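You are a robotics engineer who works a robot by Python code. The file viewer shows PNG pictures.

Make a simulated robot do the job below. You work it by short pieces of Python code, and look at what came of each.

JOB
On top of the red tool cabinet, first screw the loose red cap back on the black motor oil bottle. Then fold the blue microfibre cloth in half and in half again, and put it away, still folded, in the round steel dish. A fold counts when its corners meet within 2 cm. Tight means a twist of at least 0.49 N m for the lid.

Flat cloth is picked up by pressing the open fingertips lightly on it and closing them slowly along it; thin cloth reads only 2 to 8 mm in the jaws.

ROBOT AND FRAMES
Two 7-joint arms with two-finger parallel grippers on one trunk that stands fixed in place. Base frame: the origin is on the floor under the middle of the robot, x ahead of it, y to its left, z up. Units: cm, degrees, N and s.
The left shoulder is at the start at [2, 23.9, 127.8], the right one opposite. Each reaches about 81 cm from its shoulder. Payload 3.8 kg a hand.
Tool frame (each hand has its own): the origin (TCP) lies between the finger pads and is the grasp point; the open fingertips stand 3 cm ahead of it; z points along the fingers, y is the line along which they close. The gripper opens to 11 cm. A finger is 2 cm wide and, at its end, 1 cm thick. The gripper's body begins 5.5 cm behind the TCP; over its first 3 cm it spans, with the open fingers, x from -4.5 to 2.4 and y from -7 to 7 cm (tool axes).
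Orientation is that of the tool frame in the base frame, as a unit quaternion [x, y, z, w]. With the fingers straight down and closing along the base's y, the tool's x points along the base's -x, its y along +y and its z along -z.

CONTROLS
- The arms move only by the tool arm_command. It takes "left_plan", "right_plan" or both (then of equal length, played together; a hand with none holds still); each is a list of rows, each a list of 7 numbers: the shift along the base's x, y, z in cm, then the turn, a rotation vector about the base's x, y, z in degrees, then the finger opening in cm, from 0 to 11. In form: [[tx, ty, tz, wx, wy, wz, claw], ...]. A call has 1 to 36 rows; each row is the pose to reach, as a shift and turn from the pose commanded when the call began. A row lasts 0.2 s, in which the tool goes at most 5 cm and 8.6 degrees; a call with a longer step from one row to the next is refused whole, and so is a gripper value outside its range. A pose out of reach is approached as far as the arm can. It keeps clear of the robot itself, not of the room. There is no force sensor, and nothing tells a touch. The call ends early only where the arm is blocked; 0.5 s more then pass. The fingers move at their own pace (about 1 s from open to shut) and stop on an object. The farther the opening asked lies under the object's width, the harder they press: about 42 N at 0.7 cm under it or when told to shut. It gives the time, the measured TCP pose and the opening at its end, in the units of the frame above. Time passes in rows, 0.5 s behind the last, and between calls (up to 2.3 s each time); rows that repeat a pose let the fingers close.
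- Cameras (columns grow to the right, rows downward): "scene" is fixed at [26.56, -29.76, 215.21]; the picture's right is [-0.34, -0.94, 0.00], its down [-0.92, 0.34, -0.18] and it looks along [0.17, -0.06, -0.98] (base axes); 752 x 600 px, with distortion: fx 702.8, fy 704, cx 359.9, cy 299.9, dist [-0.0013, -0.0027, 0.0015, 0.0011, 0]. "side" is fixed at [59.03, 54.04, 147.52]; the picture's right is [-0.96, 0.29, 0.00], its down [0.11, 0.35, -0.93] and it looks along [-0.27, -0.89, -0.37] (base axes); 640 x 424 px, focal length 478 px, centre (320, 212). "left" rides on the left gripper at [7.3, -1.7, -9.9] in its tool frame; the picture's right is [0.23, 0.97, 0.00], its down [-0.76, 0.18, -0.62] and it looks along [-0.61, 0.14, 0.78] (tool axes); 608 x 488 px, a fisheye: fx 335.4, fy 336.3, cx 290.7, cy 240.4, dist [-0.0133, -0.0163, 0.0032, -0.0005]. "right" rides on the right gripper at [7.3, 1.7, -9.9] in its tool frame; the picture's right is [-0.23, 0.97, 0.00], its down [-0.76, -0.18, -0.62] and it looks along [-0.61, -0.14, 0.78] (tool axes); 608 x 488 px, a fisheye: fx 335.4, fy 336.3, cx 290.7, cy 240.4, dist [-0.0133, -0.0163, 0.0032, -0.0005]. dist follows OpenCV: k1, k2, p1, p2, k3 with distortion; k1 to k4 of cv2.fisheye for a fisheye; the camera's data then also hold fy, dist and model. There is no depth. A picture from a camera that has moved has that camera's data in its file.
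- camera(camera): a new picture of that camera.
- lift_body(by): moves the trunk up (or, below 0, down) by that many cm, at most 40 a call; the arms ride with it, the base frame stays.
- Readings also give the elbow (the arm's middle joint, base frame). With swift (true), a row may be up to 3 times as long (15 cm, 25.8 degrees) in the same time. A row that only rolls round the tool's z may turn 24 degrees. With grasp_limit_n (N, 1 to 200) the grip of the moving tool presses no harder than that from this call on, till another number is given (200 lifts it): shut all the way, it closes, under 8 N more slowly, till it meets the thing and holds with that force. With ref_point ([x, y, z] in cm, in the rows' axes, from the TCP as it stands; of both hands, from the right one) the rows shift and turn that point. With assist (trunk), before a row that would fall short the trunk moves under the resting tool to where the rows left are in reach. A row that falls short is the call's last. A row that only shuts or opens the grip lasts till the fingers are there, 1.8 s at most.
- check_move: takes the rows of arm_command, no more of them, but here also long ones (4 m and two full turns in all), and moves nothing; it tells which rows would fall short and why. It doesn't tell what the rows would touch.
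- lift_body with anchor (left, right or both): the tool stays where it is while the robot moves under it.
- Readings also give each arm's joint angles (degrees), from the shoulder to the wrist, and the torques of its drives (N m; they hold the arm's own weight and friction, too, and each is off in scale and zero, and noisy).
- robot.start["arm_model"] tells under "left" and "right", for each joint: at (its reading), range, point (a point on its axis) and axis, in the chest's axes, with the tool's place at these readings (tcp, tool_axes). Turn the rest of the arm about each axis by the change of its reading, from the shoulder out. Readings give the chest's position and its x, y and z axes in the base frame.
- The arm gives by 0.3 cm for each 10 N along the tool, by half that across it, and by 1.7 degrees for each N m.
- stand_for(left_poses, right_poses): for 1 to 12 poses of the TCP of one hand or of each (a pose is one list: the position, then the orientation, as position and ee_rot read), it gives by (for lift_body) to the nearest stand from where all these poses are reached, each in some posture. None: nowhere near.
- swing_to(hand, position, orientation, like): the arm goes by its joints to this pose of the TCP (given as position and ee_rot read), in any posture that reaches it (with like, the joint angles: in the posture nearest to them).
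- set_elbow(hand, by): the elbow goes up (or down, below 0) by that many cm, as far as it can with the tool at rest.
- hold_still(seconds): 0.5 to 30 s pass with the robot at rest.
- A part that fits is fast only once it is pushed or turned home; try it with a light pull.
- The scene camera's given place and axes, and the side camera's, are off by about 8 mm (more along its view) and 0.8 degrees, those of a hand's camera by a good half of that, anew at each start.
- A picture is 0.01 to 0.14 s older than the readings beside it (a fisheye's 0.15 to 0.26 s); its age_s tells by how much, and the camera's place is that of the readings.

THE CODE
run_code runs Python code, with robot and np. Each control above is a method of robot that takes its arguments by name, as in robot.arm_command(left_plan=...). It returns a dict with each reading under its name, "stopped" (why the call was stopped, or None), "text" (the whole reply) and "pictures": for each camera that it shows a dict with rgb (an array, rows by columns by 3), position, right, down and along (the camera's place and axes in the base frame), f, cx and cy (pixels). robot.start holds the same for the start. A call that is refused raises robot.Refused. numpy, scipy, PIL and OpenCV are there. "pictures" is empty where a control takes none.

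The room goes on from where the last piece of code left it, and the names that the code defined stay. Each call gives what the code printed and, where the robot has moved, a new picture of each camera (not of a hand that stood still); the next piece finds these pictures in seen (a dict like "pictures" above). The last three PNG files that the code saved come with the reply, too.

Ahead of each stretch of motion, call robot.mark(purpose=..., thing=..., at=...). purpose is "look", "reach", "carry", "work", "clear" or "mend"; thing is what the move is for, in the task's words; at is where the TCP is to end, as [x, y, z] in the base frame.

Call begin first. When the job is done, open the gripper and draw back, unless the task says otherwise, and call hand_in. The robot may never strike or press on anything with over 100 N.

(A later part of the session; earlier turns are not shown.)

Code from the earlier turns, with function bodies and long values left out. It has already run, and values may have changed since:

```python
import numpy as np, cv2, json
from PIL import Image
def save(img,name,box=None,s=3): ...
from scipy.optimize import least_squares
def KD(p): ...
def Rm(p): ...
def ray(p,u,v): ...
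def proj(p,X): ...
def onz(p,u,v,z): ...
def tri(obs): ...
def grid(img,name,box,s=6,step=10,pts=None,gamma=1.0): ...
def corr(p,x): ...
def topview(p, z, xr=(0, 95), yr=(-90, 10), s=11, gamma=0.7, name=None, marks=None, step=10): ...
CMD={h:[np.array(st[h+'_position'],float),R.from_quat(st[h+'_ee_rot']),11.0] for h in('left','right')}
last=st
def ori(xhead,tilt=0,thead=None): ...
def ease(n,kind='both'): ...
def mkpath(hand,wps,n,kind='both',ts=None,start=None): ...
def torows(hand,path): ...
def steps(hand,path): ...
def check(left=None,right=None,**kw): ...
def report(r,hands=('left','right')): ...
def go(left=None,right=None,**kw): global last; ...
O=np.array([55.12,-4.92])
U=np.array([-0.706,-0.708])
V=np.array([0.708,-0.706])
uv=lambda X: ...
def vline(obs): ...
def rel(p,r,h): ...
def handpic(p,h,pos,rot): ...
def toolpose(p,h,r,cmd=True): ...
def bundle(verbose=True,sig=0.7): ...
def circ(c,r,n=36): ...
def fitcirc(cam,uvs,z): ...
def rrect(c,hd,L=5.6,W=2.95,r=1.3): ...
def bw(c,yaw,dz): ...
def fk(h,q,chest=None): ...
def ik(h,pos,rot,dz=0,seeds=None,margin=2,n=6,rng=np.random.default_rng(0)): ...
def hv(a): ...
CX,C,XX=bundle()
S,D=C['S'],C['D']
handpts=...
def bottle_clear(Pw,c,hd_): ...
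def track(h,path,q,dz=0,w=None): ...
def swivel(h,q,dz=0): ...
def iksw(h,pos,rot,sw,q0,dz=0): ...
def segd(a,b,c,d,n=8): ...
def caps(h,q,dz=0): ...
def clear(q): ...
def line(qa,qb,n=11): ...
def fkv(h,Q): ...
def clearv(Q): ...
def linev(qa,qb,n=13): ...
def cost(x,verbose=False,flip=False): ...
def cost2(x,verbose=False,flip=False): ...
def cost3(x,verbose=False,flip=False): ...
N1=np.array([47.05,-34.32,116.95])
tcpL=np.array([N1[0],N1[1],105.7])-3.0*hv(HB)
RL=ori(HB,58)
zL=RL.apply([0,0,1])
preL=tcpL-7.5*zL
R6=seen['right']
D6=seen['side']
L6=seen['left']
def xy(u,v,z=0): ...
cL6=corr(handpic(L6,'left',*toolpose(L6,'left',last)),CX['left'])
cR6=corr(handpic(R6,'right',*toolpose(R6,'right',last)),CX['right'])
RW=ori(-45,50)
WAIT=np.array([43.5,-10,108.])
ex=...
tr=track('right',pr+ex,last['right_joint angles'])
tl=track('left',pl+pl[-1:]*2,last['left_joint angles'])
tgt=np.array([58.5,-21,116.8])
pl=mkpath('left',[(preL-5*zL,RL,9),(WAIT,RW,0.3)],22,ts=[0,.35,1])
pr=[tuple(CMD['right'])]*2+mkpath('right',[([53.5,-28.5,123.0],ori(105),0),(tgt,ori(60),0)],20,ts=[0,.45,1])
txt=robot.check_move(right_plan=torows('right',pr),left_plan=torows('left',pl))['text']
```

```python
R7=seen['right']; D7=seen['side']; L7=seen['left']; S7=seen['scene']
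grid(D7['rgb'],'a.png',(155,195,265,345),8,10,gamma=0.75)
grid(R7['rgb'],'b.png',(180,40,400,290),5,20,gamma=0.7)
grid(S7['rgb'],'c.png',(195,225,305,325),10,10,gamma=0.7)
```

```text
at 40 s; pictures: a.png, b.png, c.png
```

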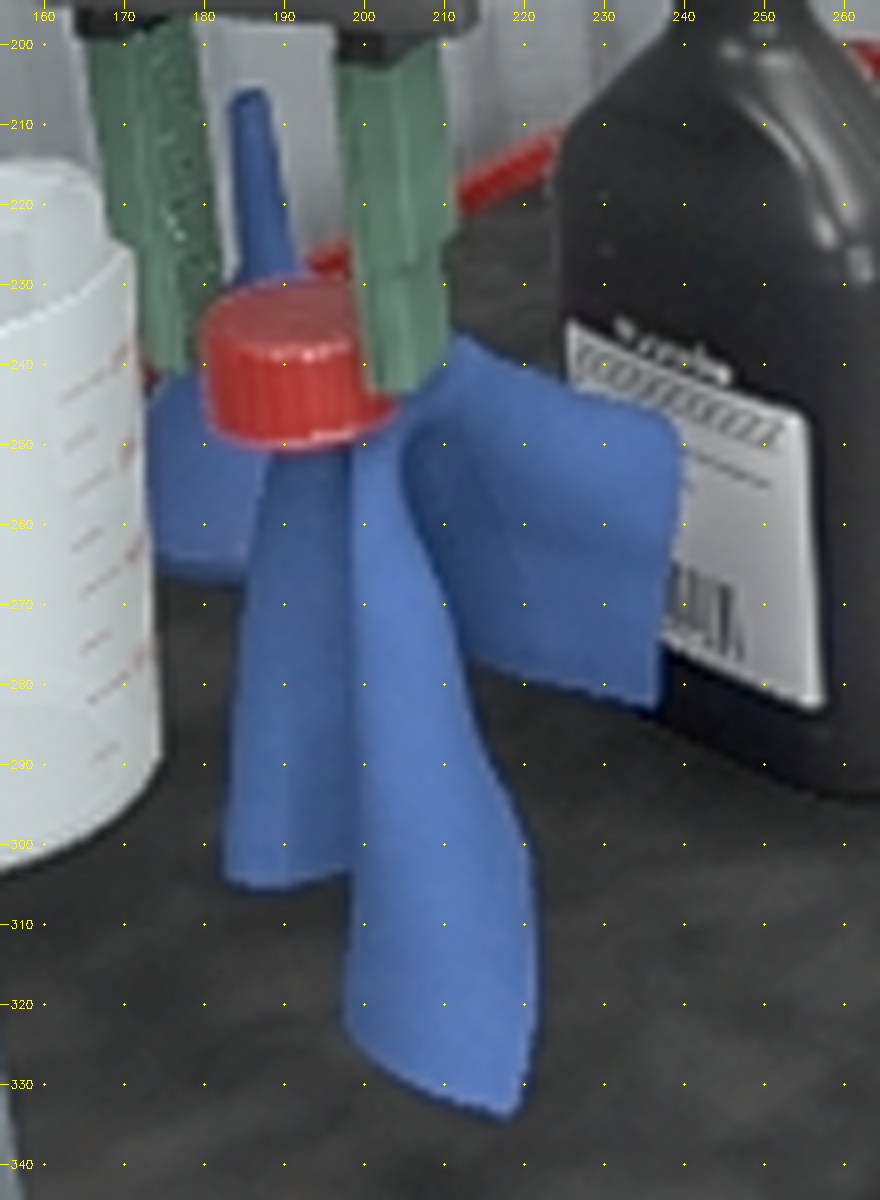

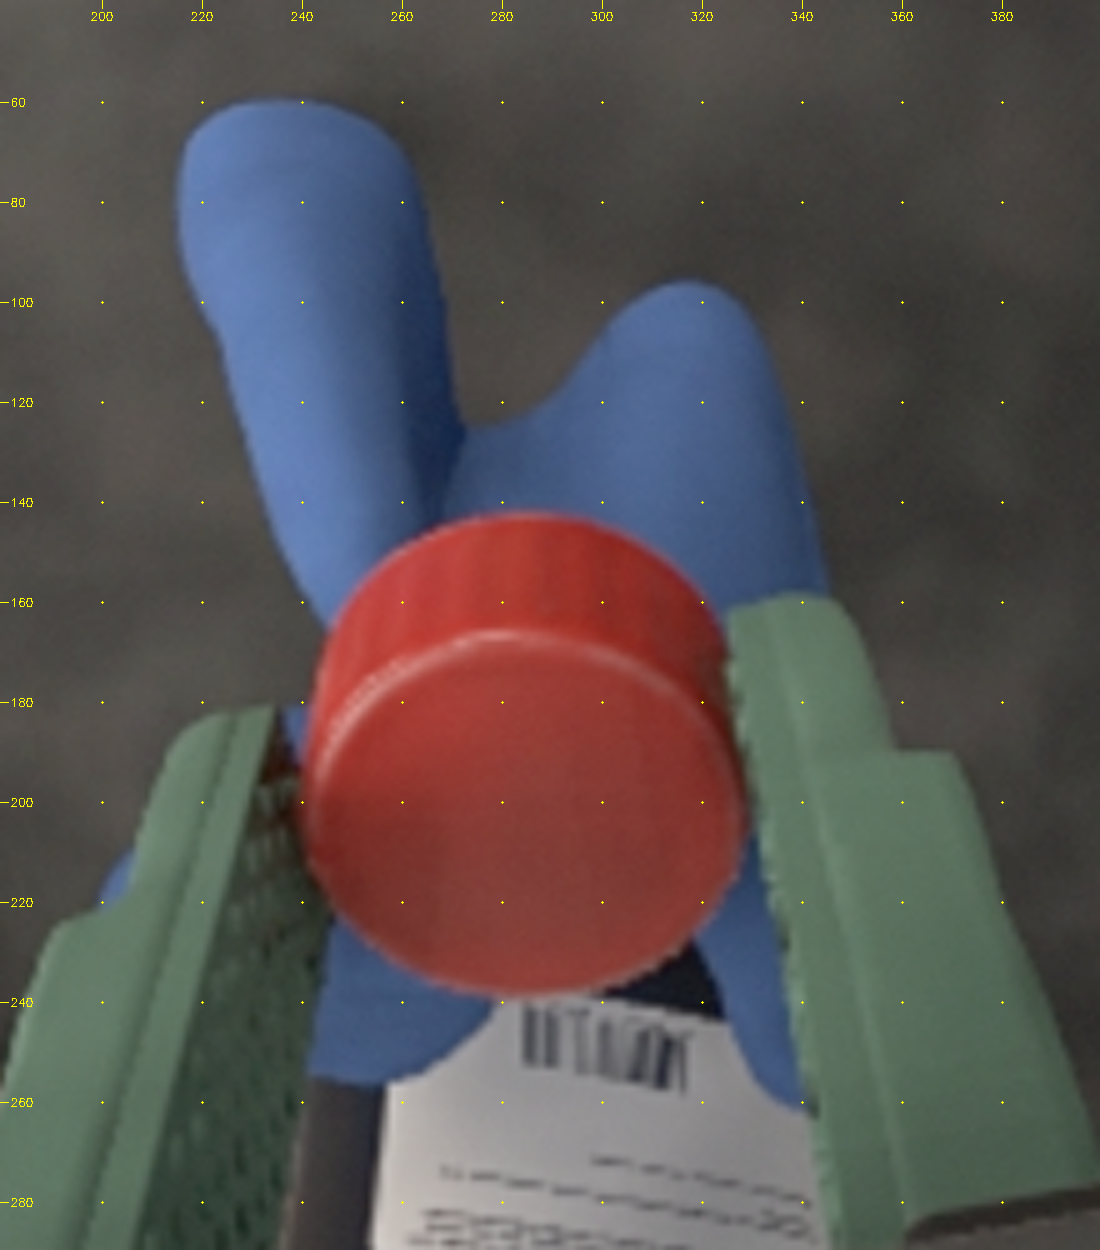

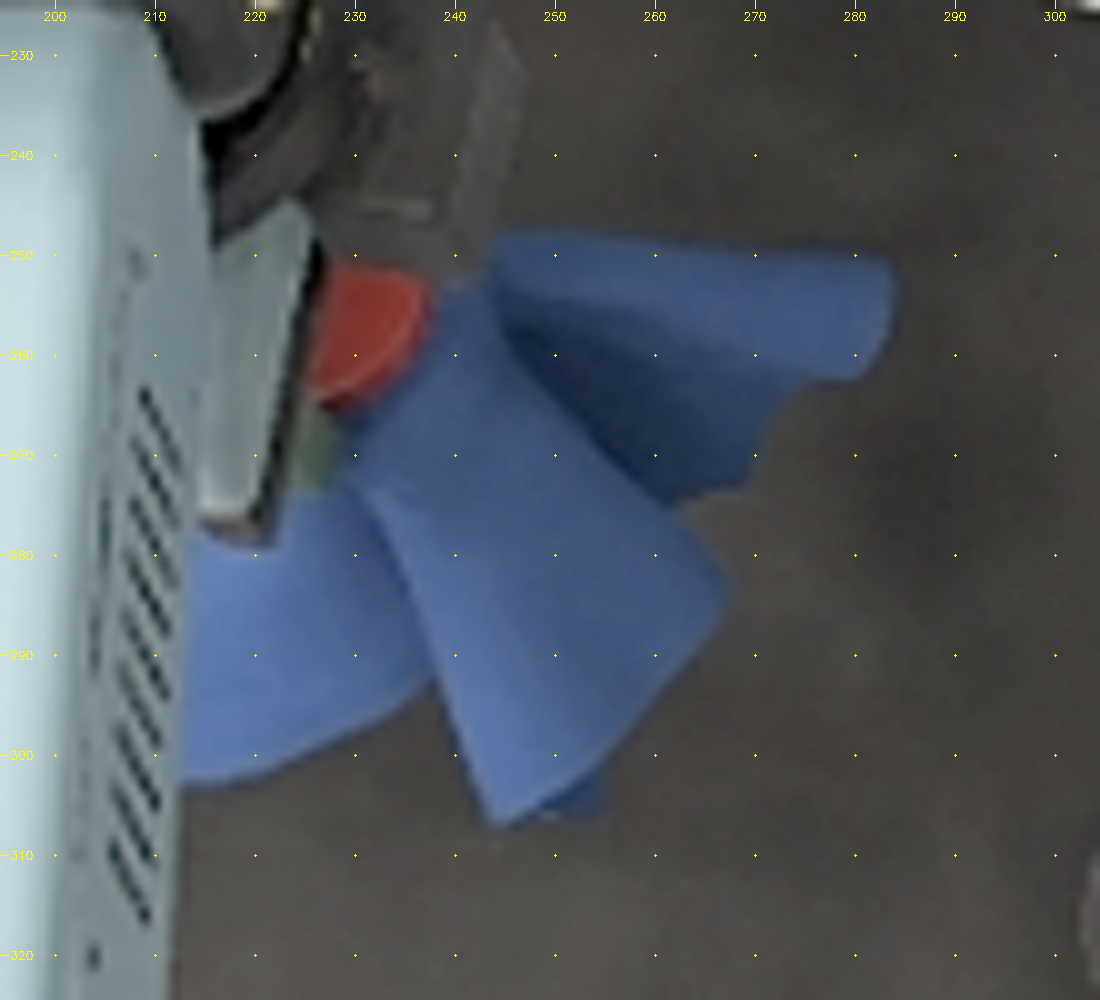

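```python
cL7=corr(handpic(L7,'left',*toolpose(L7,'left',last)),CX['left']); cR7=corr(handpic(R7,'right',*toolpose(R7,'right',last)),CX['right'])
for n,o in [('nl',[(D,218.5,333.5),(cL7,229,84)]),('nr',[(D,236,283),(cL7,357,42),(S,255,306)]),('nr lobe',[(D,239,249),(S,244,307)]),('lobe2',[(D,184,304),(cR7,318,96)]),('lobe1',[(D,203,327),(cR7,235,60)])]:
    X,e=tri(o); print(n,X,uv(X),e)
def capfit(cam,tp,top,bot):
    def f(x):
        c=tp[0]+tp[1].apply([x[0],x[1],x[2]]); out=[]
        for pts_,dz,rr_ in((top,0,1.88),(bot,x[3],1.93)):
            for u,v in pts_: out.append(np.linalg.norm(onz(cam,u,v,c[2]-dz)[:2]-c[:2])-rr_)
        return np.r_[out,(x[2]-1.97)*0.5,(x[3]-2.05)*0.3]
    s=least_squares(f,[0,0,2,2]); return s.x,s.fun.round(2)
tp7=toolpose(R7,'right',last)
print(capfit(cR7,tp7,[(241,203),(250,224),(266,235),(286,238.5),(306,233.5),(322,219),(328.5,200)],[(249,160),(262,148),(285,142),(305,146),(319,158)]))
for st_ in ([60.5,-18.8,115],[61.5,-18.2,115],[60,-19.8,115]):
    pr=mkpath('right',[(st_,ori(60),0),(xy(11,13.3,110),ori(60),0),(xy(14.3,13.8,104),ori(60),0),(xy(15.3,14,100.8),ori(60),0)],24)
    print(uv(st_),robot.check_move(right_plan=torows('right',pr))['text'][:150])
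```

```text
nl [ 56.   -14.81  98.82] [6.38 7.6 ] [0.03, 0.03]
nr [ 51.78 -21.98 103.87] [14.43  9.68] [0.05, 0.12, 0.12]
nr lobe [ 50.73 -20.92 110.93] [14.43  8.18] [0.21, 0.21]
lobe2 [ 61.05 -21.78 101.31] [ 7.75 16.1 ] [0.06, 0.06]
lobe1 [ 58.33 -15.41 100.26] [5.16 9.67] [0.07, 0.07]
(array([-0.1 ,  0.01,  2.06,  2.01]), array([-0.06, -0.02,  0.01,  0.02, -0.01, -0.06, -0.02,  0.  , -0.01, -0.01,  0.02, -0.01,  0.05, -0.01]))
[ 6.03 13.61] every row is in reach
[ 4.9  13.89] every row is in reach
[ 7.09 13.96] every row is in reach
at 43 s; pictures: scene, side
```

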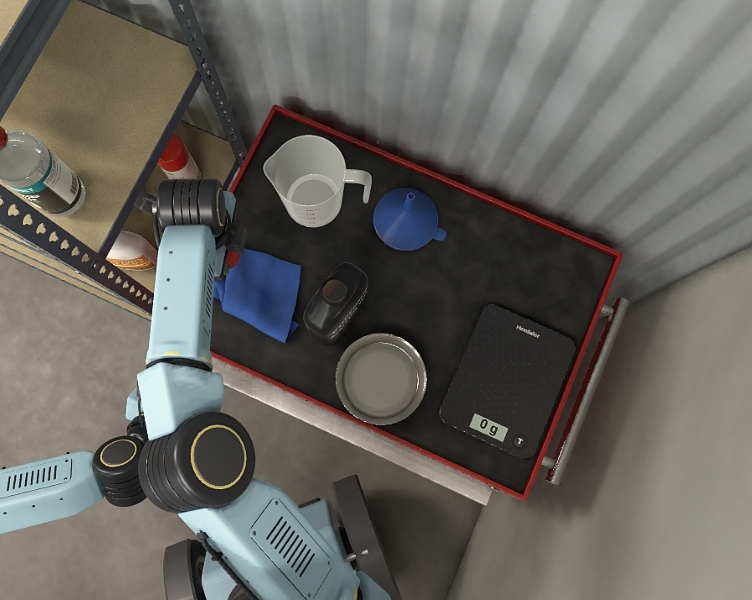

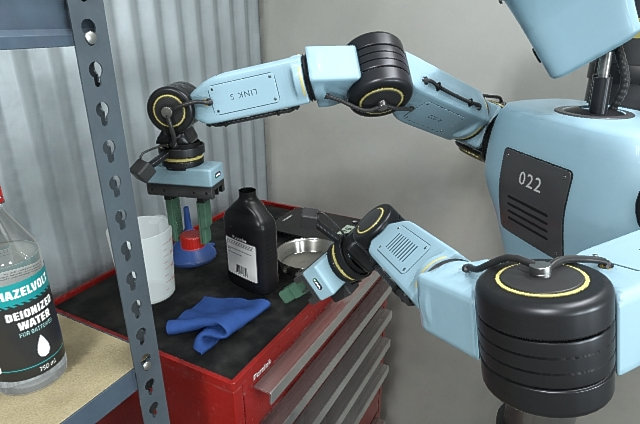

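```python
R8=robot.camera(camera='right')['pictures']['right']; L8=robot.camera(camera='left')['pictures']['left']; D8=robot.camera(camera='side')['pictures']['side']
Image.fromarray(np.hstack([R8['rgb'],L8['rgb']])).save('a.png')
grid(D8['rgb'],'b.png',(150,215,290,370),7,10,gamma=0.75)
```

```text
at 43 s; pictures: a.png, b.png
```

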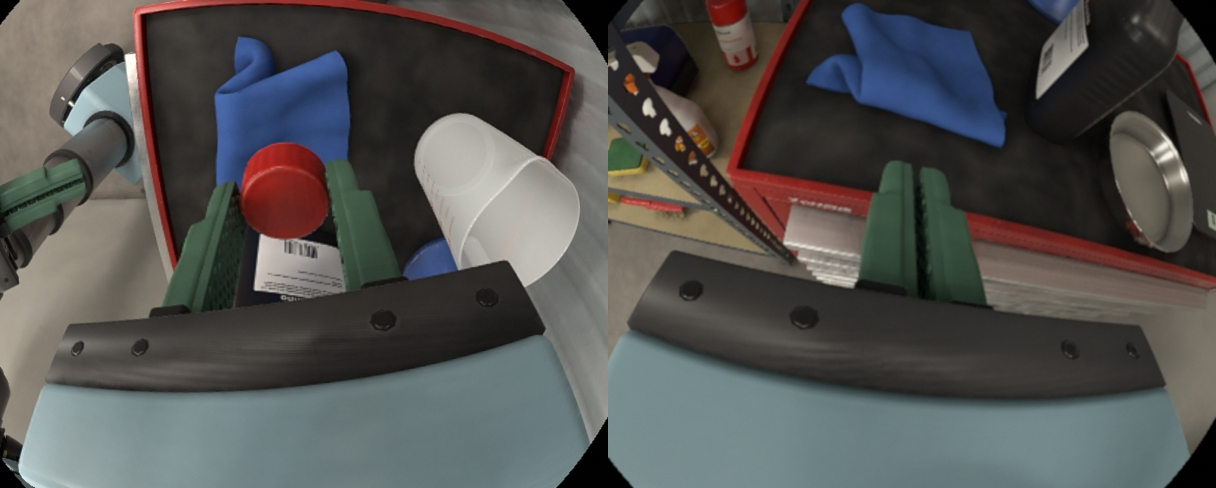

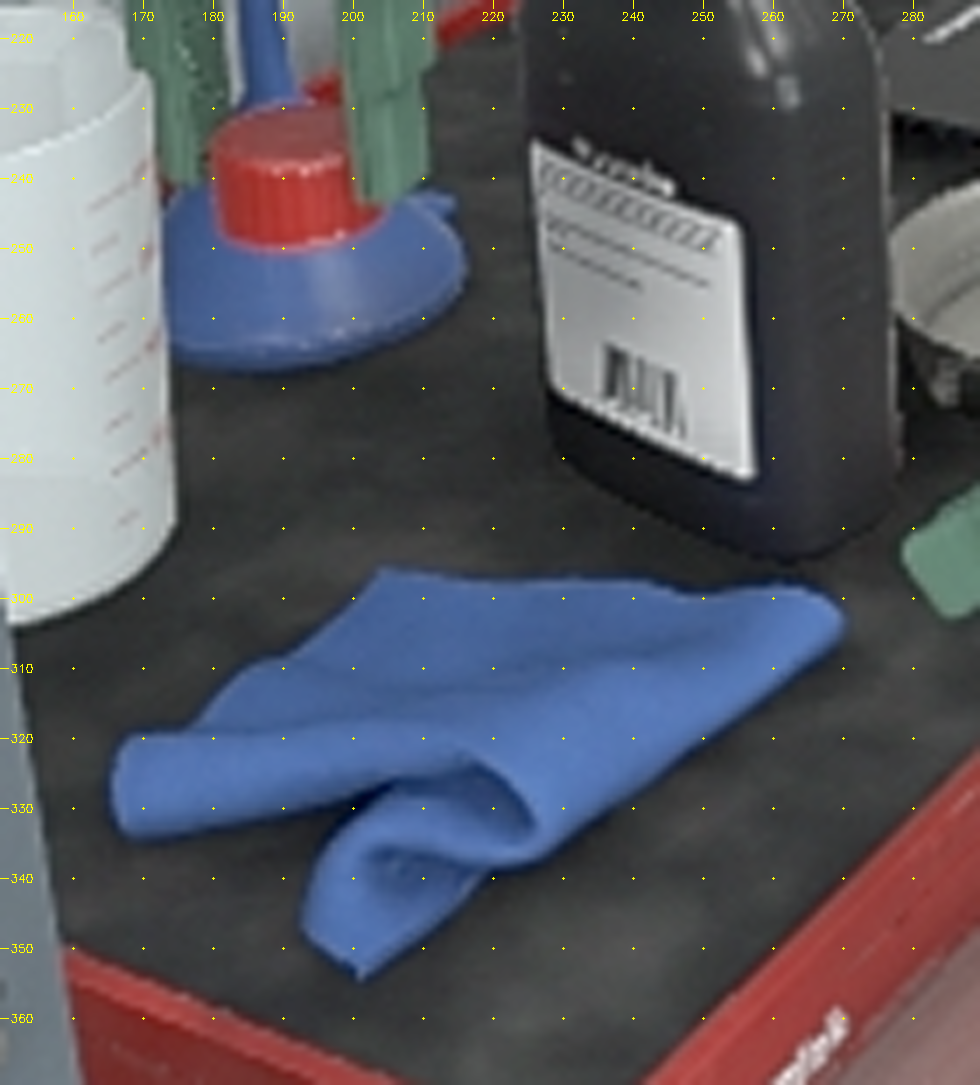

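```python
XS=133
hover=np.array([N1[0],N1[1],122.7])+0.1*hv(XS)
pr=mkpath('right',[([54,-28,122.3],ori(100),0),(hover,ori(XS),0)],18,ts=[0,.55,1]); pr+=[pr[-1]]*4
pl=mkpath('left',[(preL-2*zL,RL,9),(tcpL,RL,8.5)],22,ts=[0,.6,1])
tr=track('right',pr,last['right_joint angles']); tl=track('left',pl,last['left_joint angles'])
print([round(float(min(segd(a,b,c,d)-r1-r2 for a,b,r1 in caps('right',x[0])[0] for c,d,r2 in caps('left',y[0])[0])),1) for x,y in zip(tr,tl)])
print([round(float(bottle_clear(p+r_.apply(np.vstack([handpts,circ([0,0,4.1],1.95,8)])),N1,122)),1) for p,r_,g in pr])
txt=robot.check_move(right_plan=torows('right',pr),left_plan=torows('left',pl))['text']; print(txt,steps('right',pr),steps('left',pl))
if txt.startswith('every'):
    robot.mark(purpose='carry',thing='red cap',at=[round(float(x),1) for x in hover])
    r=go(right=pr,left=pl)
    robot.mark(purpose='reach',thing='black motor oil bottle',at=[round(float(x),1) for x in tcpL])
    r=go(left=[(tcpL,RL,0.0)],grasp_limit_n=32)
    report(r,['right'])
```

```text
[10.9, 10.9, 10.9, 10.9, 10.9, 10.8, 10.6, 10.2, 9.6, 8.8, 7.9, 7.0, 6.2, 5.8, 5.2, 4.1, 3.3, 2.7, 2.3, 2.1, 1.9, 1.8]
[11.3, 11.0, 10.7, 10.2, 9.5, 8.6, 7.4, 6.3, 5.4, 3.9, 2.8, 2.2, 1.5, 1.6, 1.6, 1.6, 1.6, 1.6, 1.6, 1.6, 1.6, 1.6]
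every row is in reach (np.float64(1.73333980902209), np.float64(7.03765184837137)) (np.float64(1.8127514404456933), np.float64(2.0107515422060027))
left pos [45.32, -31.8, 105.71] err [-0.14 -0.02  0.01] roterr [-0.19  0.16 -0.3 ] gap 8.49 
   q [79.9, -19.5, -102.4, 62.7, -140.3, 30.5, 55.9] tq [13.53, -1.71, 6.67, 0.67, -0.4, -0.32, 0.03] elbow [30.79, 10.28, 122.12]
right pos [47.01, -34.27, 122.63] err [ 0.03 -0.02 -0.07] roterr [-0.26 -0.01  0.08] gap 3.85 
   q [142.3, -11.9, 146.8, 89.8, 31.1, 65.0, -169.2] tq [13.25, -0.92, -4.32, -4.96, -0.05, -0.15, -0.11] elbow [23.37, -18.81, 151.81]
t 47.7 chest [-0.06, -0.01, 128.19] stopped None
left pos [45.37, -31.77, 105.71] err [-0.09  0.01  0.01] roterr [-0.15  0.02 -0.23] gap 5.69 
   q [79.9, -19.5, -102.3, 62.7, -140.5, 30.6, 56.0] tq [13.75, -2.41, 6.44, 0.72, -0.36, -0.46, -0.02] elbow [30.79, 10.28, 122.12]
t 49.1 chest [-0.06, -0.01, 128.19] stopped None
right pos [47.02, -34.27, 122.62] err [ 0.04 -0.02 -0.08] roterr [-0.26 -0.01  0.08] gap 3.85 
   q [142.3, -11.9, 146.8, 89.8, 31.1, 65.0, -169.2] tq [13.41, -0.71, -4.28, -5.0, -0.05, -0.13, -0.09] elbow [23.37, -18.81, 151.81]
t 49.1 chest [-0.06, -0.01, 128.19] stopped None
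at 49 s; pictures: scene, right, left, side
```

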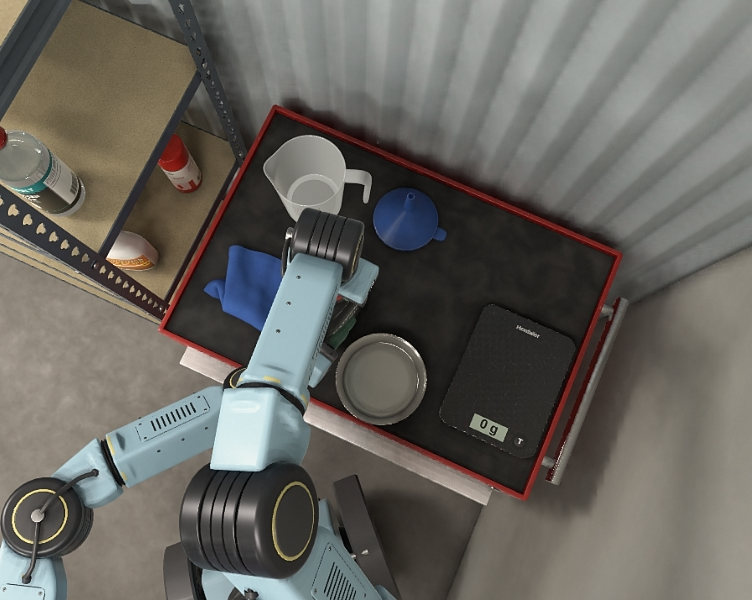

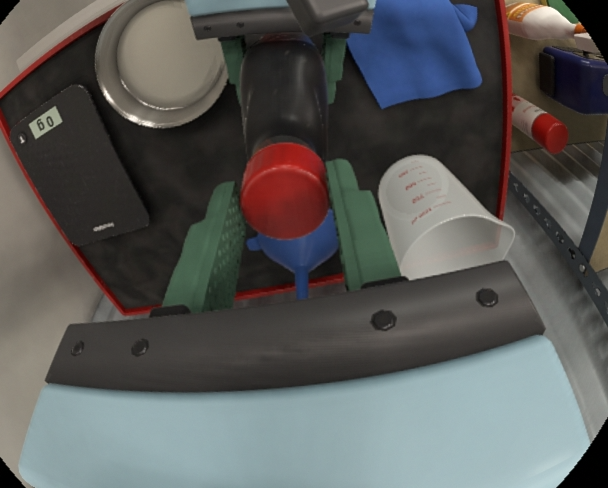

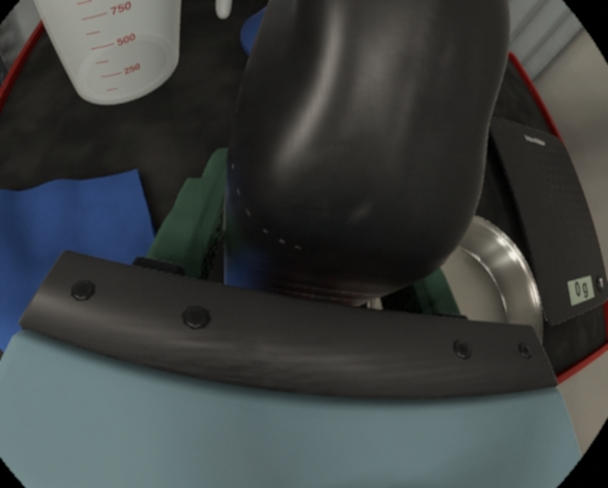

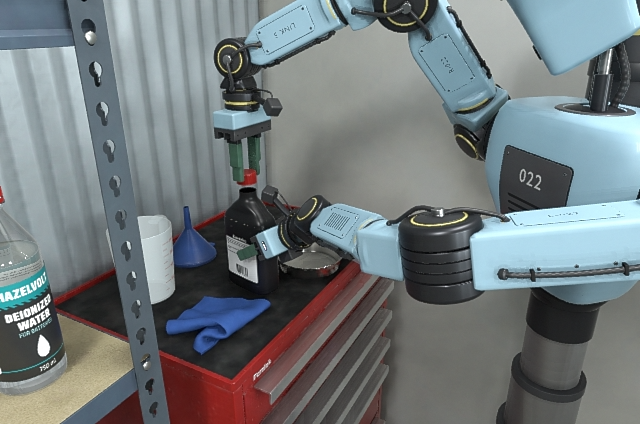

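```python
R9=seen['right']; D9=seen['side']
tp9=toolpose(R9,'right',last); c9=corr(handpic(R9,'right',*tp9),CX['right']); print(tp9[0])
capc=tp9[0]+tp9[1].apply([-0.1,0,4.07]); print('cap bottom centre',capc)
grid(R9['rgb'],'a.png',(230,105,340,205),11,10,gamma=0.5,pts=proj(c9,np.vstack([circ(N1,1.69,48),circ(capc,1.93,24)])))
grid(D9['rgb'],'b.png',(220,160,275,210),20,10,gamma=0.6,pts=proj(D,np.vstack([circ(N1,1.69,24),circ(capc,1.93,24)])))
```

```text
[ 47.03 -34.22 122.63]
cap bottom centre [ 47.1  -34.31 118.56]
at 49 s; pictures: a.png, b.png
```

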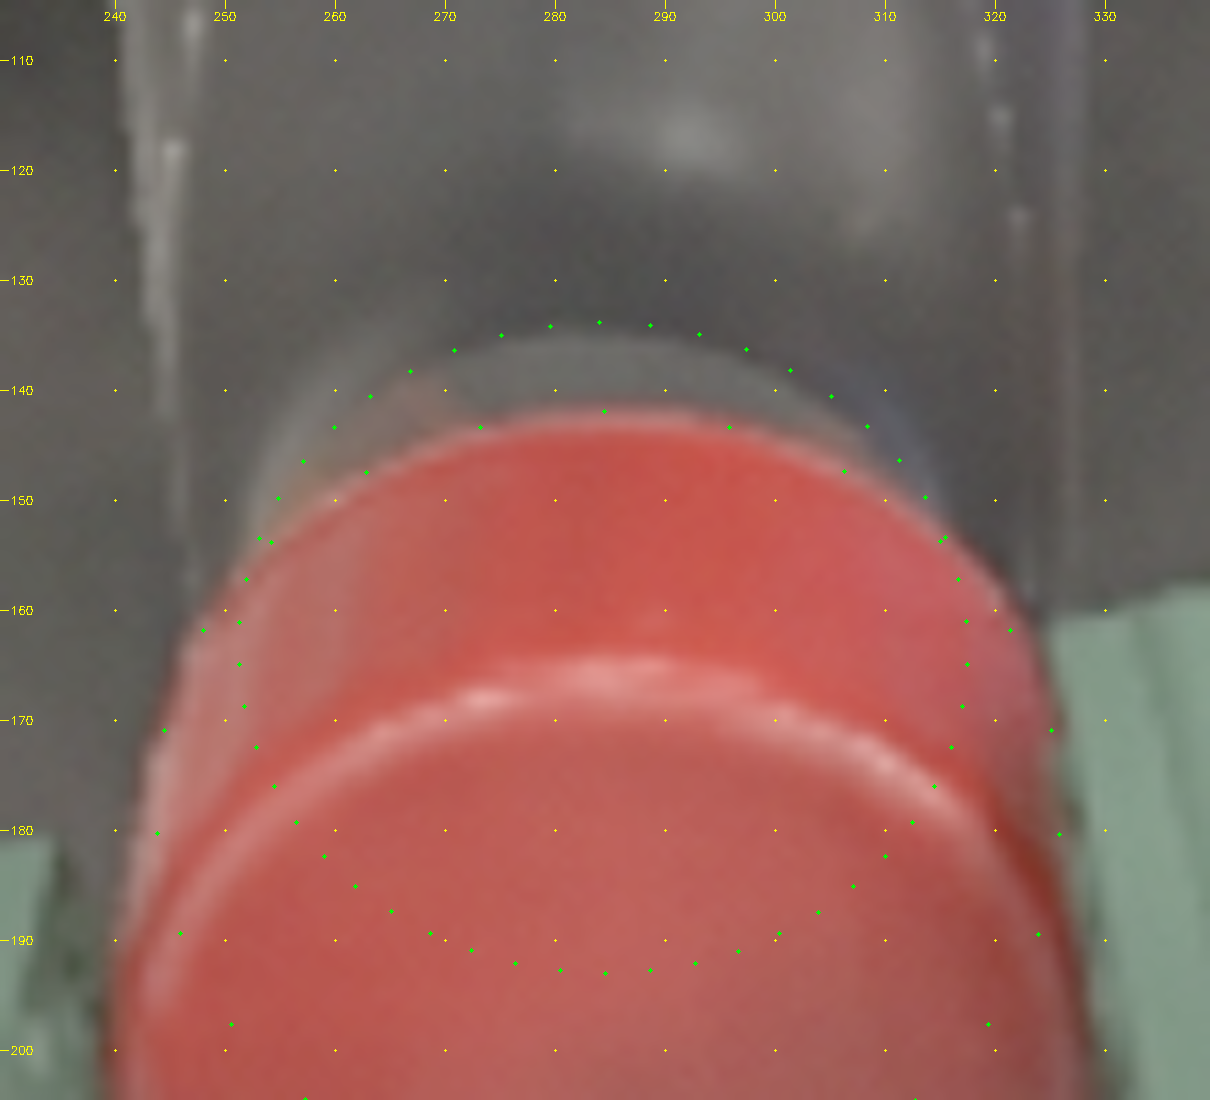

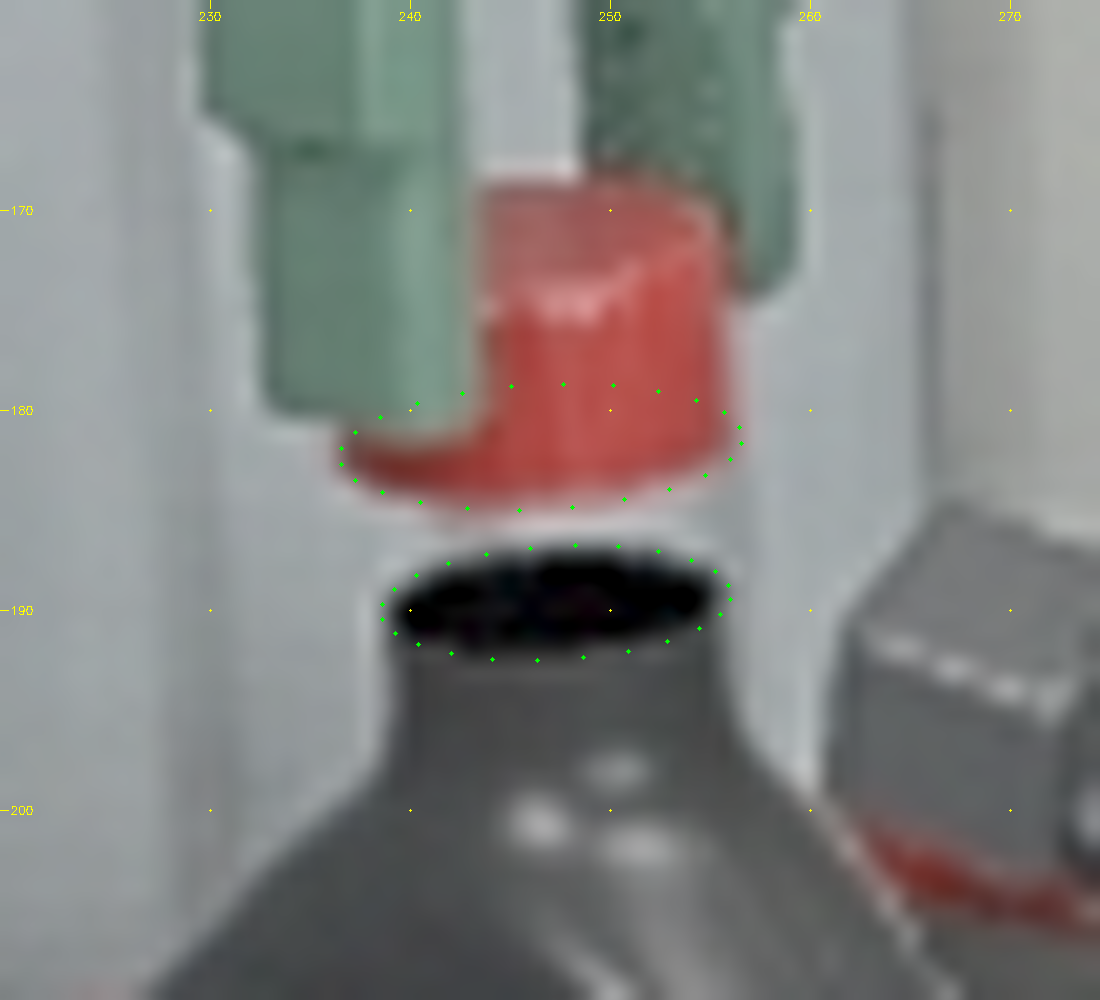

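```python
AX=np.array([47.04,-34.33,0])
def onaxis(xh,z): return AX+0.1*hv(xh)+[0,0,z]
robot.mark(purpose='carry',thing='red cap',at=[47.0,-34.3,119.5])
pr=mkpath('right',[(onaxis(XS,119.5),ori(XS),0)],8)
r=go(right=pr,grasp_limit_n=45); report(r,['left'])
D10=robot.camera(camera='side')['pictures']['side']
grid(D10['rgb'],'b.png',(220,165,275,215),20,10,gamma=0.6,pts=proj(D,np.vstack([circ(N1,1.69,24)])))
```

```text
right pos [46.82, -34.27, 120.67] err [-0.15 -0.01  1.17] roterr [-0.33 -0.48  0.23] gap 3.85 
   q [140.7, -12.3, 146.6, 91.3, 33.1, 62.5, -170.6] tq [1.27, 1.34, -0.4, -0.05, 0.14, -1.0, -0.05] elbow [24.09, -18.37, 150.96]
t 50.9 chest [-0.18, 0.05, 127.84] stopped None
left pos [45.44, -31.78, 105.65] err [-0.02 -0.   -0.05] roterr [-0.16 -0.08 -0.06] gap 5.69 
   q [80.1, -19.6, -102.3, 62.4, -140.0, 30.4, 55.6] tq [13.9, -3.19, 7.12, 1.57, -0.33, -0.46, -0.04] elbow [31.01, 10.54, 122.12]
t 50.9 chest [-0.18, 0.05, 127.84] stopped None
at 51 s; pictures: scene, right, side, b.png
```

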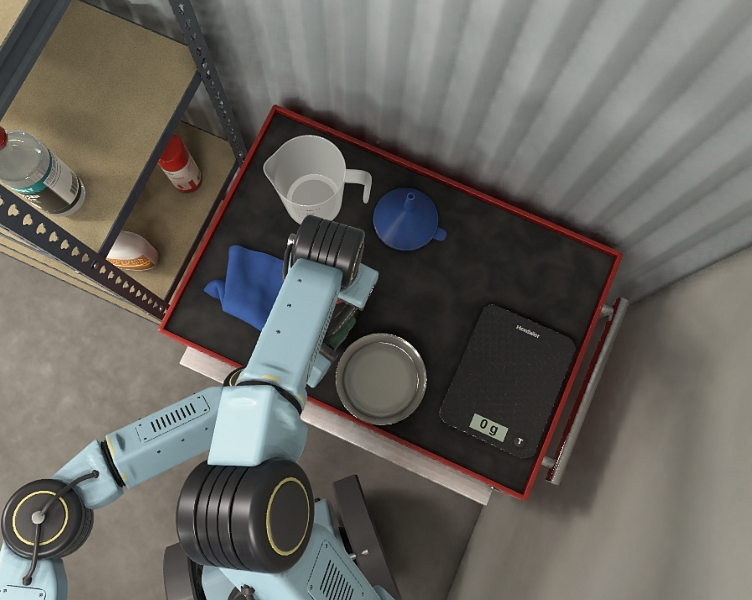

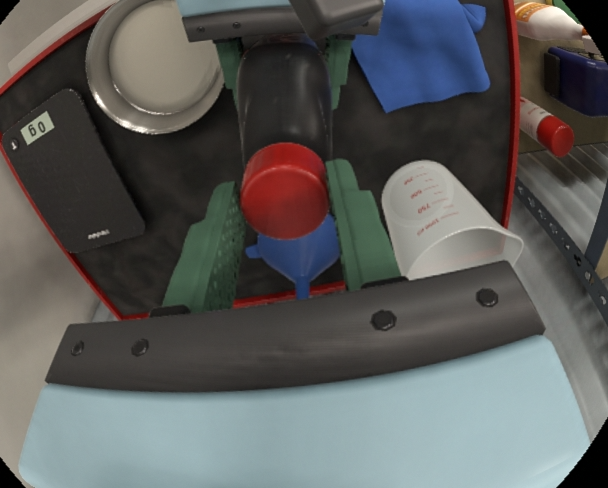

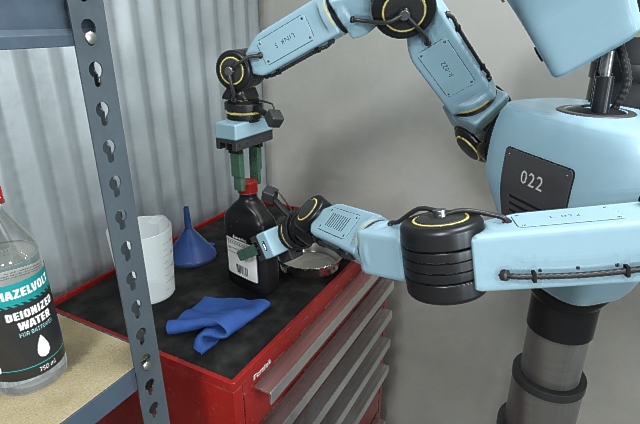

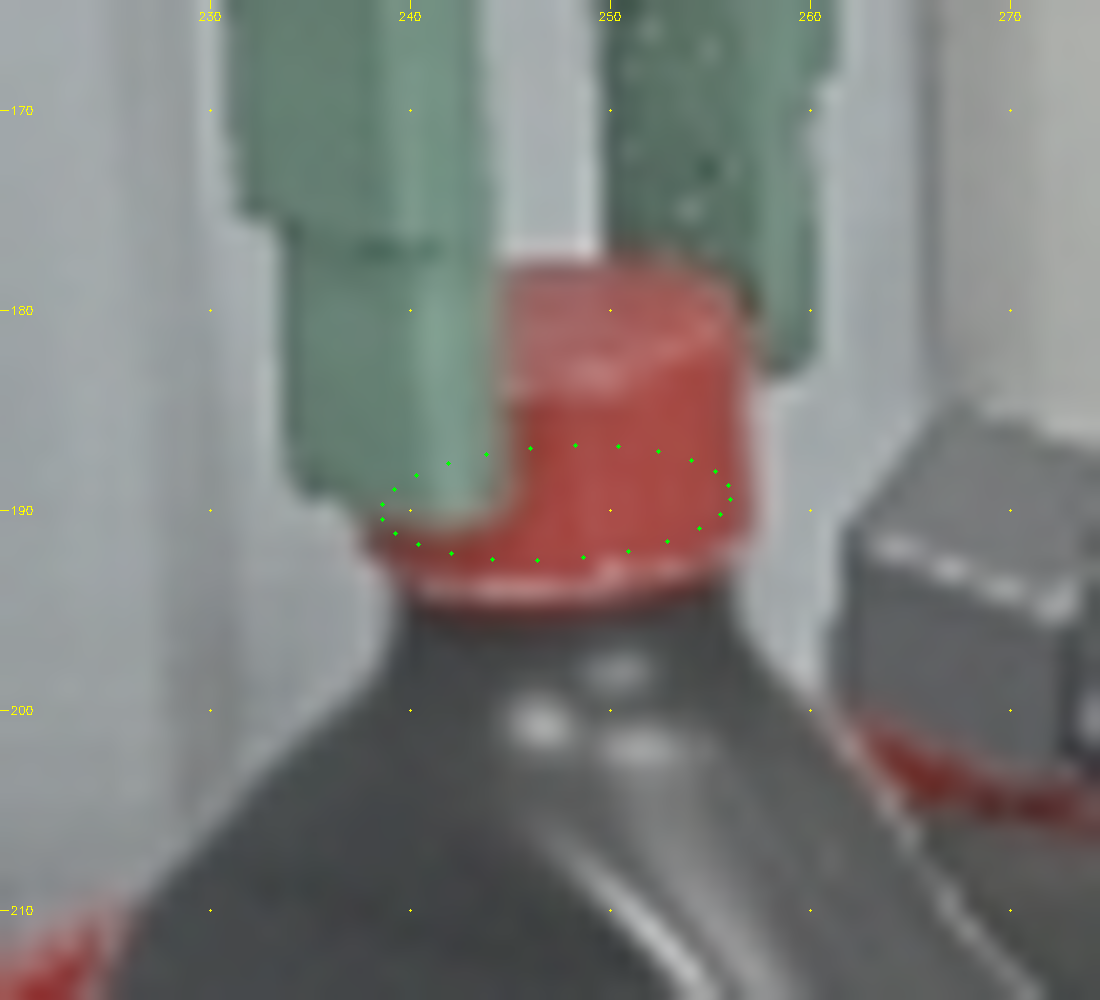

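```python
robot.mark(purpose='work',thing='red cap',at=[47.0,-34.3,120.2])
def screw(x0,x1,z0,z1,n):
    s=ease(n); return [(onaxis(x0+(x1-x0)*t,z0+(z1-z0)*t),ori(x0+(x1-x0)*t),0) for t in s]
pr=[(onaxis(XS,120.3),ori(XS),0)]+screw(XS,XS-215,120.3,120.1,20)
print(steps('right',pr))
print(robot.check_move(right_plan=torows('right',pr))['text'])
try:
    r=go(right=pr)
except robot.Refused as e:
    print('refused',e)
    s=np.r_[np.array([3,9]),np.arange(17,209,8.4),[211,215]]/215
    pr=[(onaxis(XS,120.3),ori(XS),0)]+[(onaxis(XS-215*t,120.3-0.2*t),ori(XS-215*t),0) for t in s]; print(steps('right',pr),len(pr))
    r=go(right=pr)
report(r,['left']); print([l for l in r['text'].split('\n') if 'allow' in l])
D10=robot.camera(camera='side')['pictures']['side']
grid(D10['rgb'],'b.png',(220,165,275,215),20,10,gamma=0.6,pts=proj(D,np.vstack([circ(N1,1.69,24)])))
```

```text
(np.float64(0.7999999999999972), np.float64(18.680530122360466))
every row is in reach
right pos [47.03, -34.37, 120.47] err [-0.02  0.06  0.37] roterr [0.06 0.25 0.35] gap 3.85 
   q [132.1, -20.9, 131.4, 90.6, 48.7, 71.6, 33.7] tq [9.09, 0.11, -3.58, -2.91, 0.54, -0.53, -0.04] elbow [26.14, -14.74, 147.3]
t 55.4 chest [0.0, 0.02, 127.72] stopped None
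left pos [45.46, -31.78, 105.66] err [-0.   -0.   -0.04] roterr [-0.2   0.05 -0.14] gap 5.69 
   q [80.2, -19.4, -102.2, 62.8, -140.0, 30.7, 55.8] tq [13.99, -3.92, 7.43, 1.62, -0.4, -0.89, -0.05] elbow [30.96, 10.19, 122.23]
t 55.4 chest [0.0, 0.02, 127.72] stopped None
["right joints allow a turn about the tool's z of: [0.0, -210.0]"]
at 55 s; pictures: scene, right, side, b.png
```

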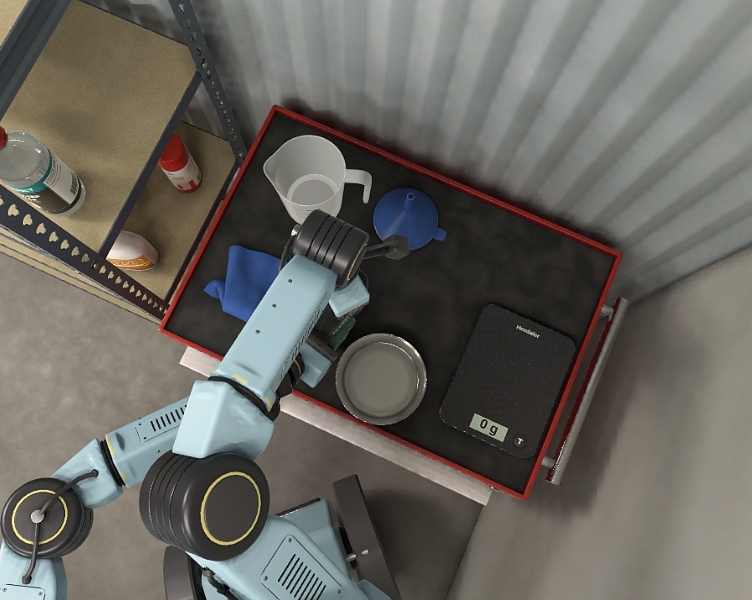

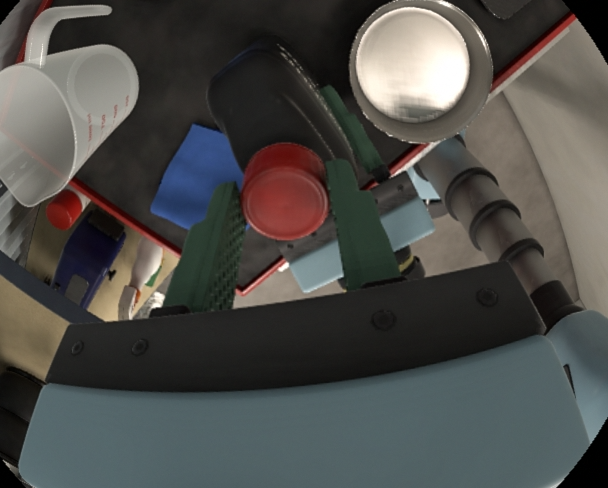

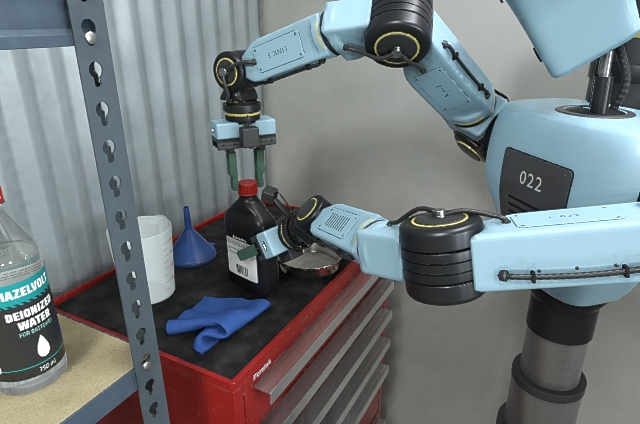

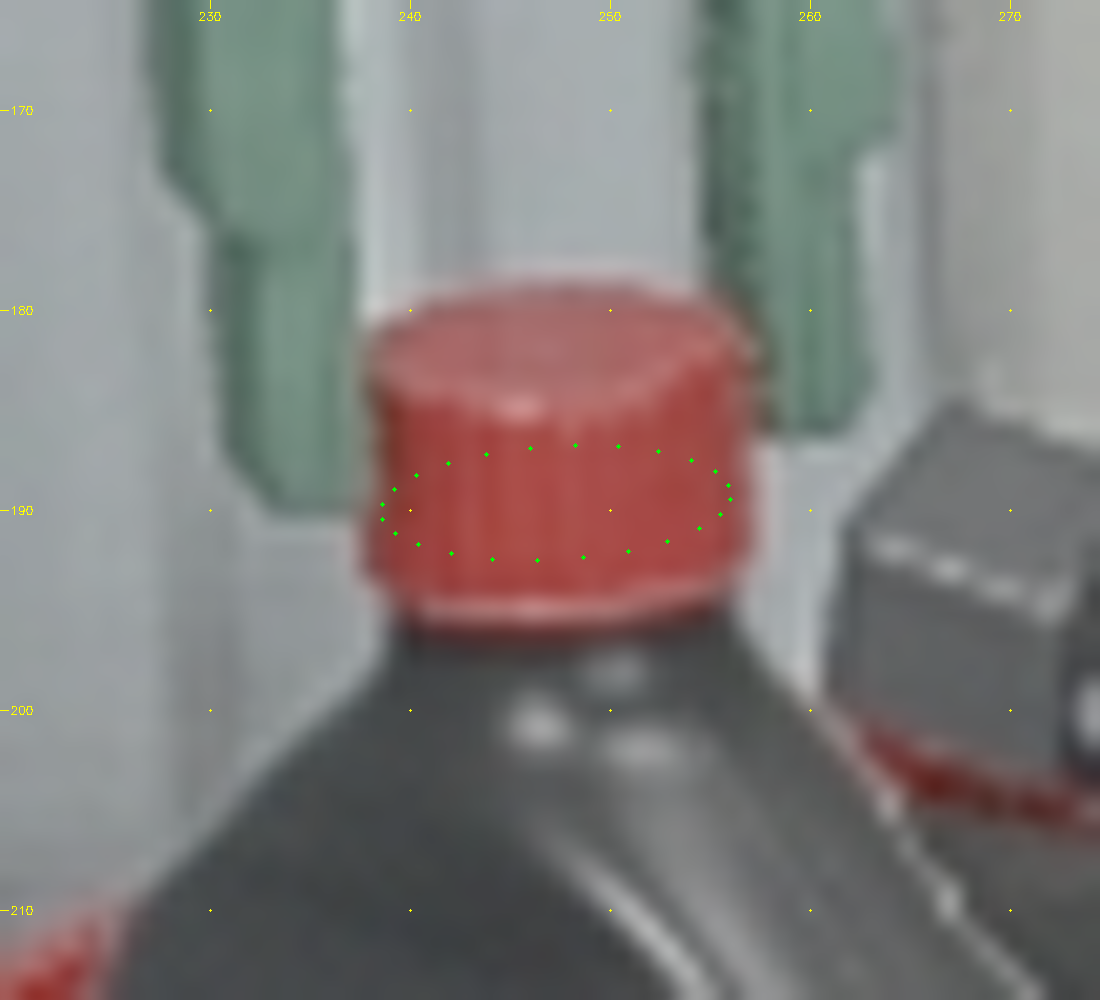

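```python
X1=XS-215
for d in (15,30,60,120):
    print(d,robot.check_move(right_plan=torows('right',screw(X1,X1-d,120.1,120.0,max(3,d//8))))['text'])
```

```text
15 every row is in reach
30 every row is in reach
60 every row is in reach
120 every row is in reach
at 55 s; pictures: scene, side
```

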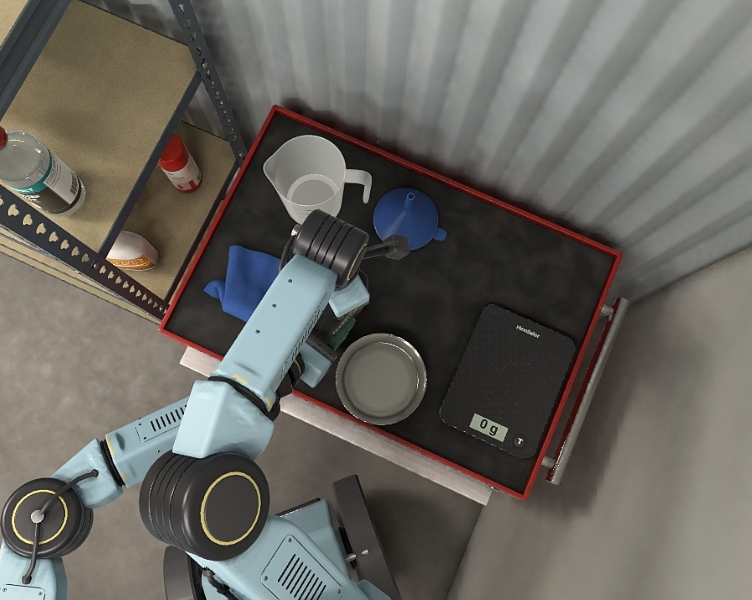

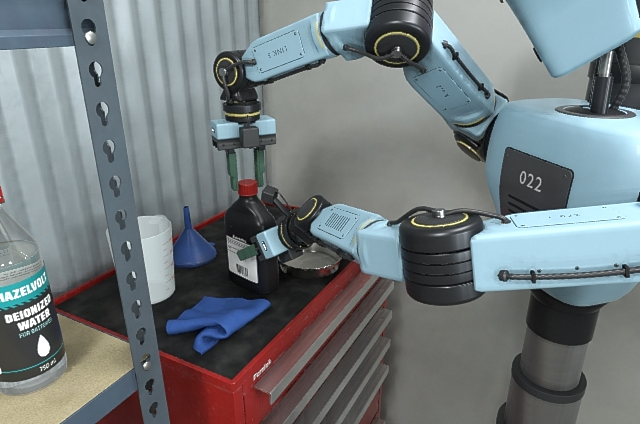

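```python
pr=screw(X1,X1-128,120.1,120.05,14)
print(robot.check_move(right_plan=torows('right',pr))['text'])
r=go(right=pr,grasp_limit_n=34)
report(r,['left']); print([l for l in r['text'].split('\n') if 'allow' in l])
D10=robot.camera(camera='side')['pictures']['side']
grid(D10['rgb'],'b.png',(220,165,275,215),20,10,gamma=0.6,pts=proj(D,np.vstack([circ(N1,1.69,24)])))
```

```text
every row is in reach
right pos [47.03, -34.46, 120.25] err [ 0.08 -0.18  0.2 ] roterr [-0.47  0.01  2.34] gap 3.84 
   q [132.3, -21.1, 131.9, 91.1, 48.5, 70.6, 159.7] tq [11.36, -0.41, -3.07, -1.72, 1.14, 0.65, 1.11] elbow [26.0, -14.54, 147.14]
t 58.6 chest [0.03, -0.03, 127.73] stopped None
left pos [45.21, -31.77, 105.77] err [-0.25  0.01  0.07] roterr [-0.42  0.01 -2.19] gap 5.71 
   q [80.7, -18.7, -102.8, 63.6, -138.3, 28.7, 53.9] tq [14.55, -2.01, 8.35, -0.63, -0.45, -0.38, 0.54] elbow [31.17, 10.61, 122.32]
t 58.6 chest [0.03, -0.03, 127.73] stopped None
["right joints allow a turn about the tool's z of: [0.0, -340.0]"]
at 59 s; pictures: scene, right, side, b.png
```

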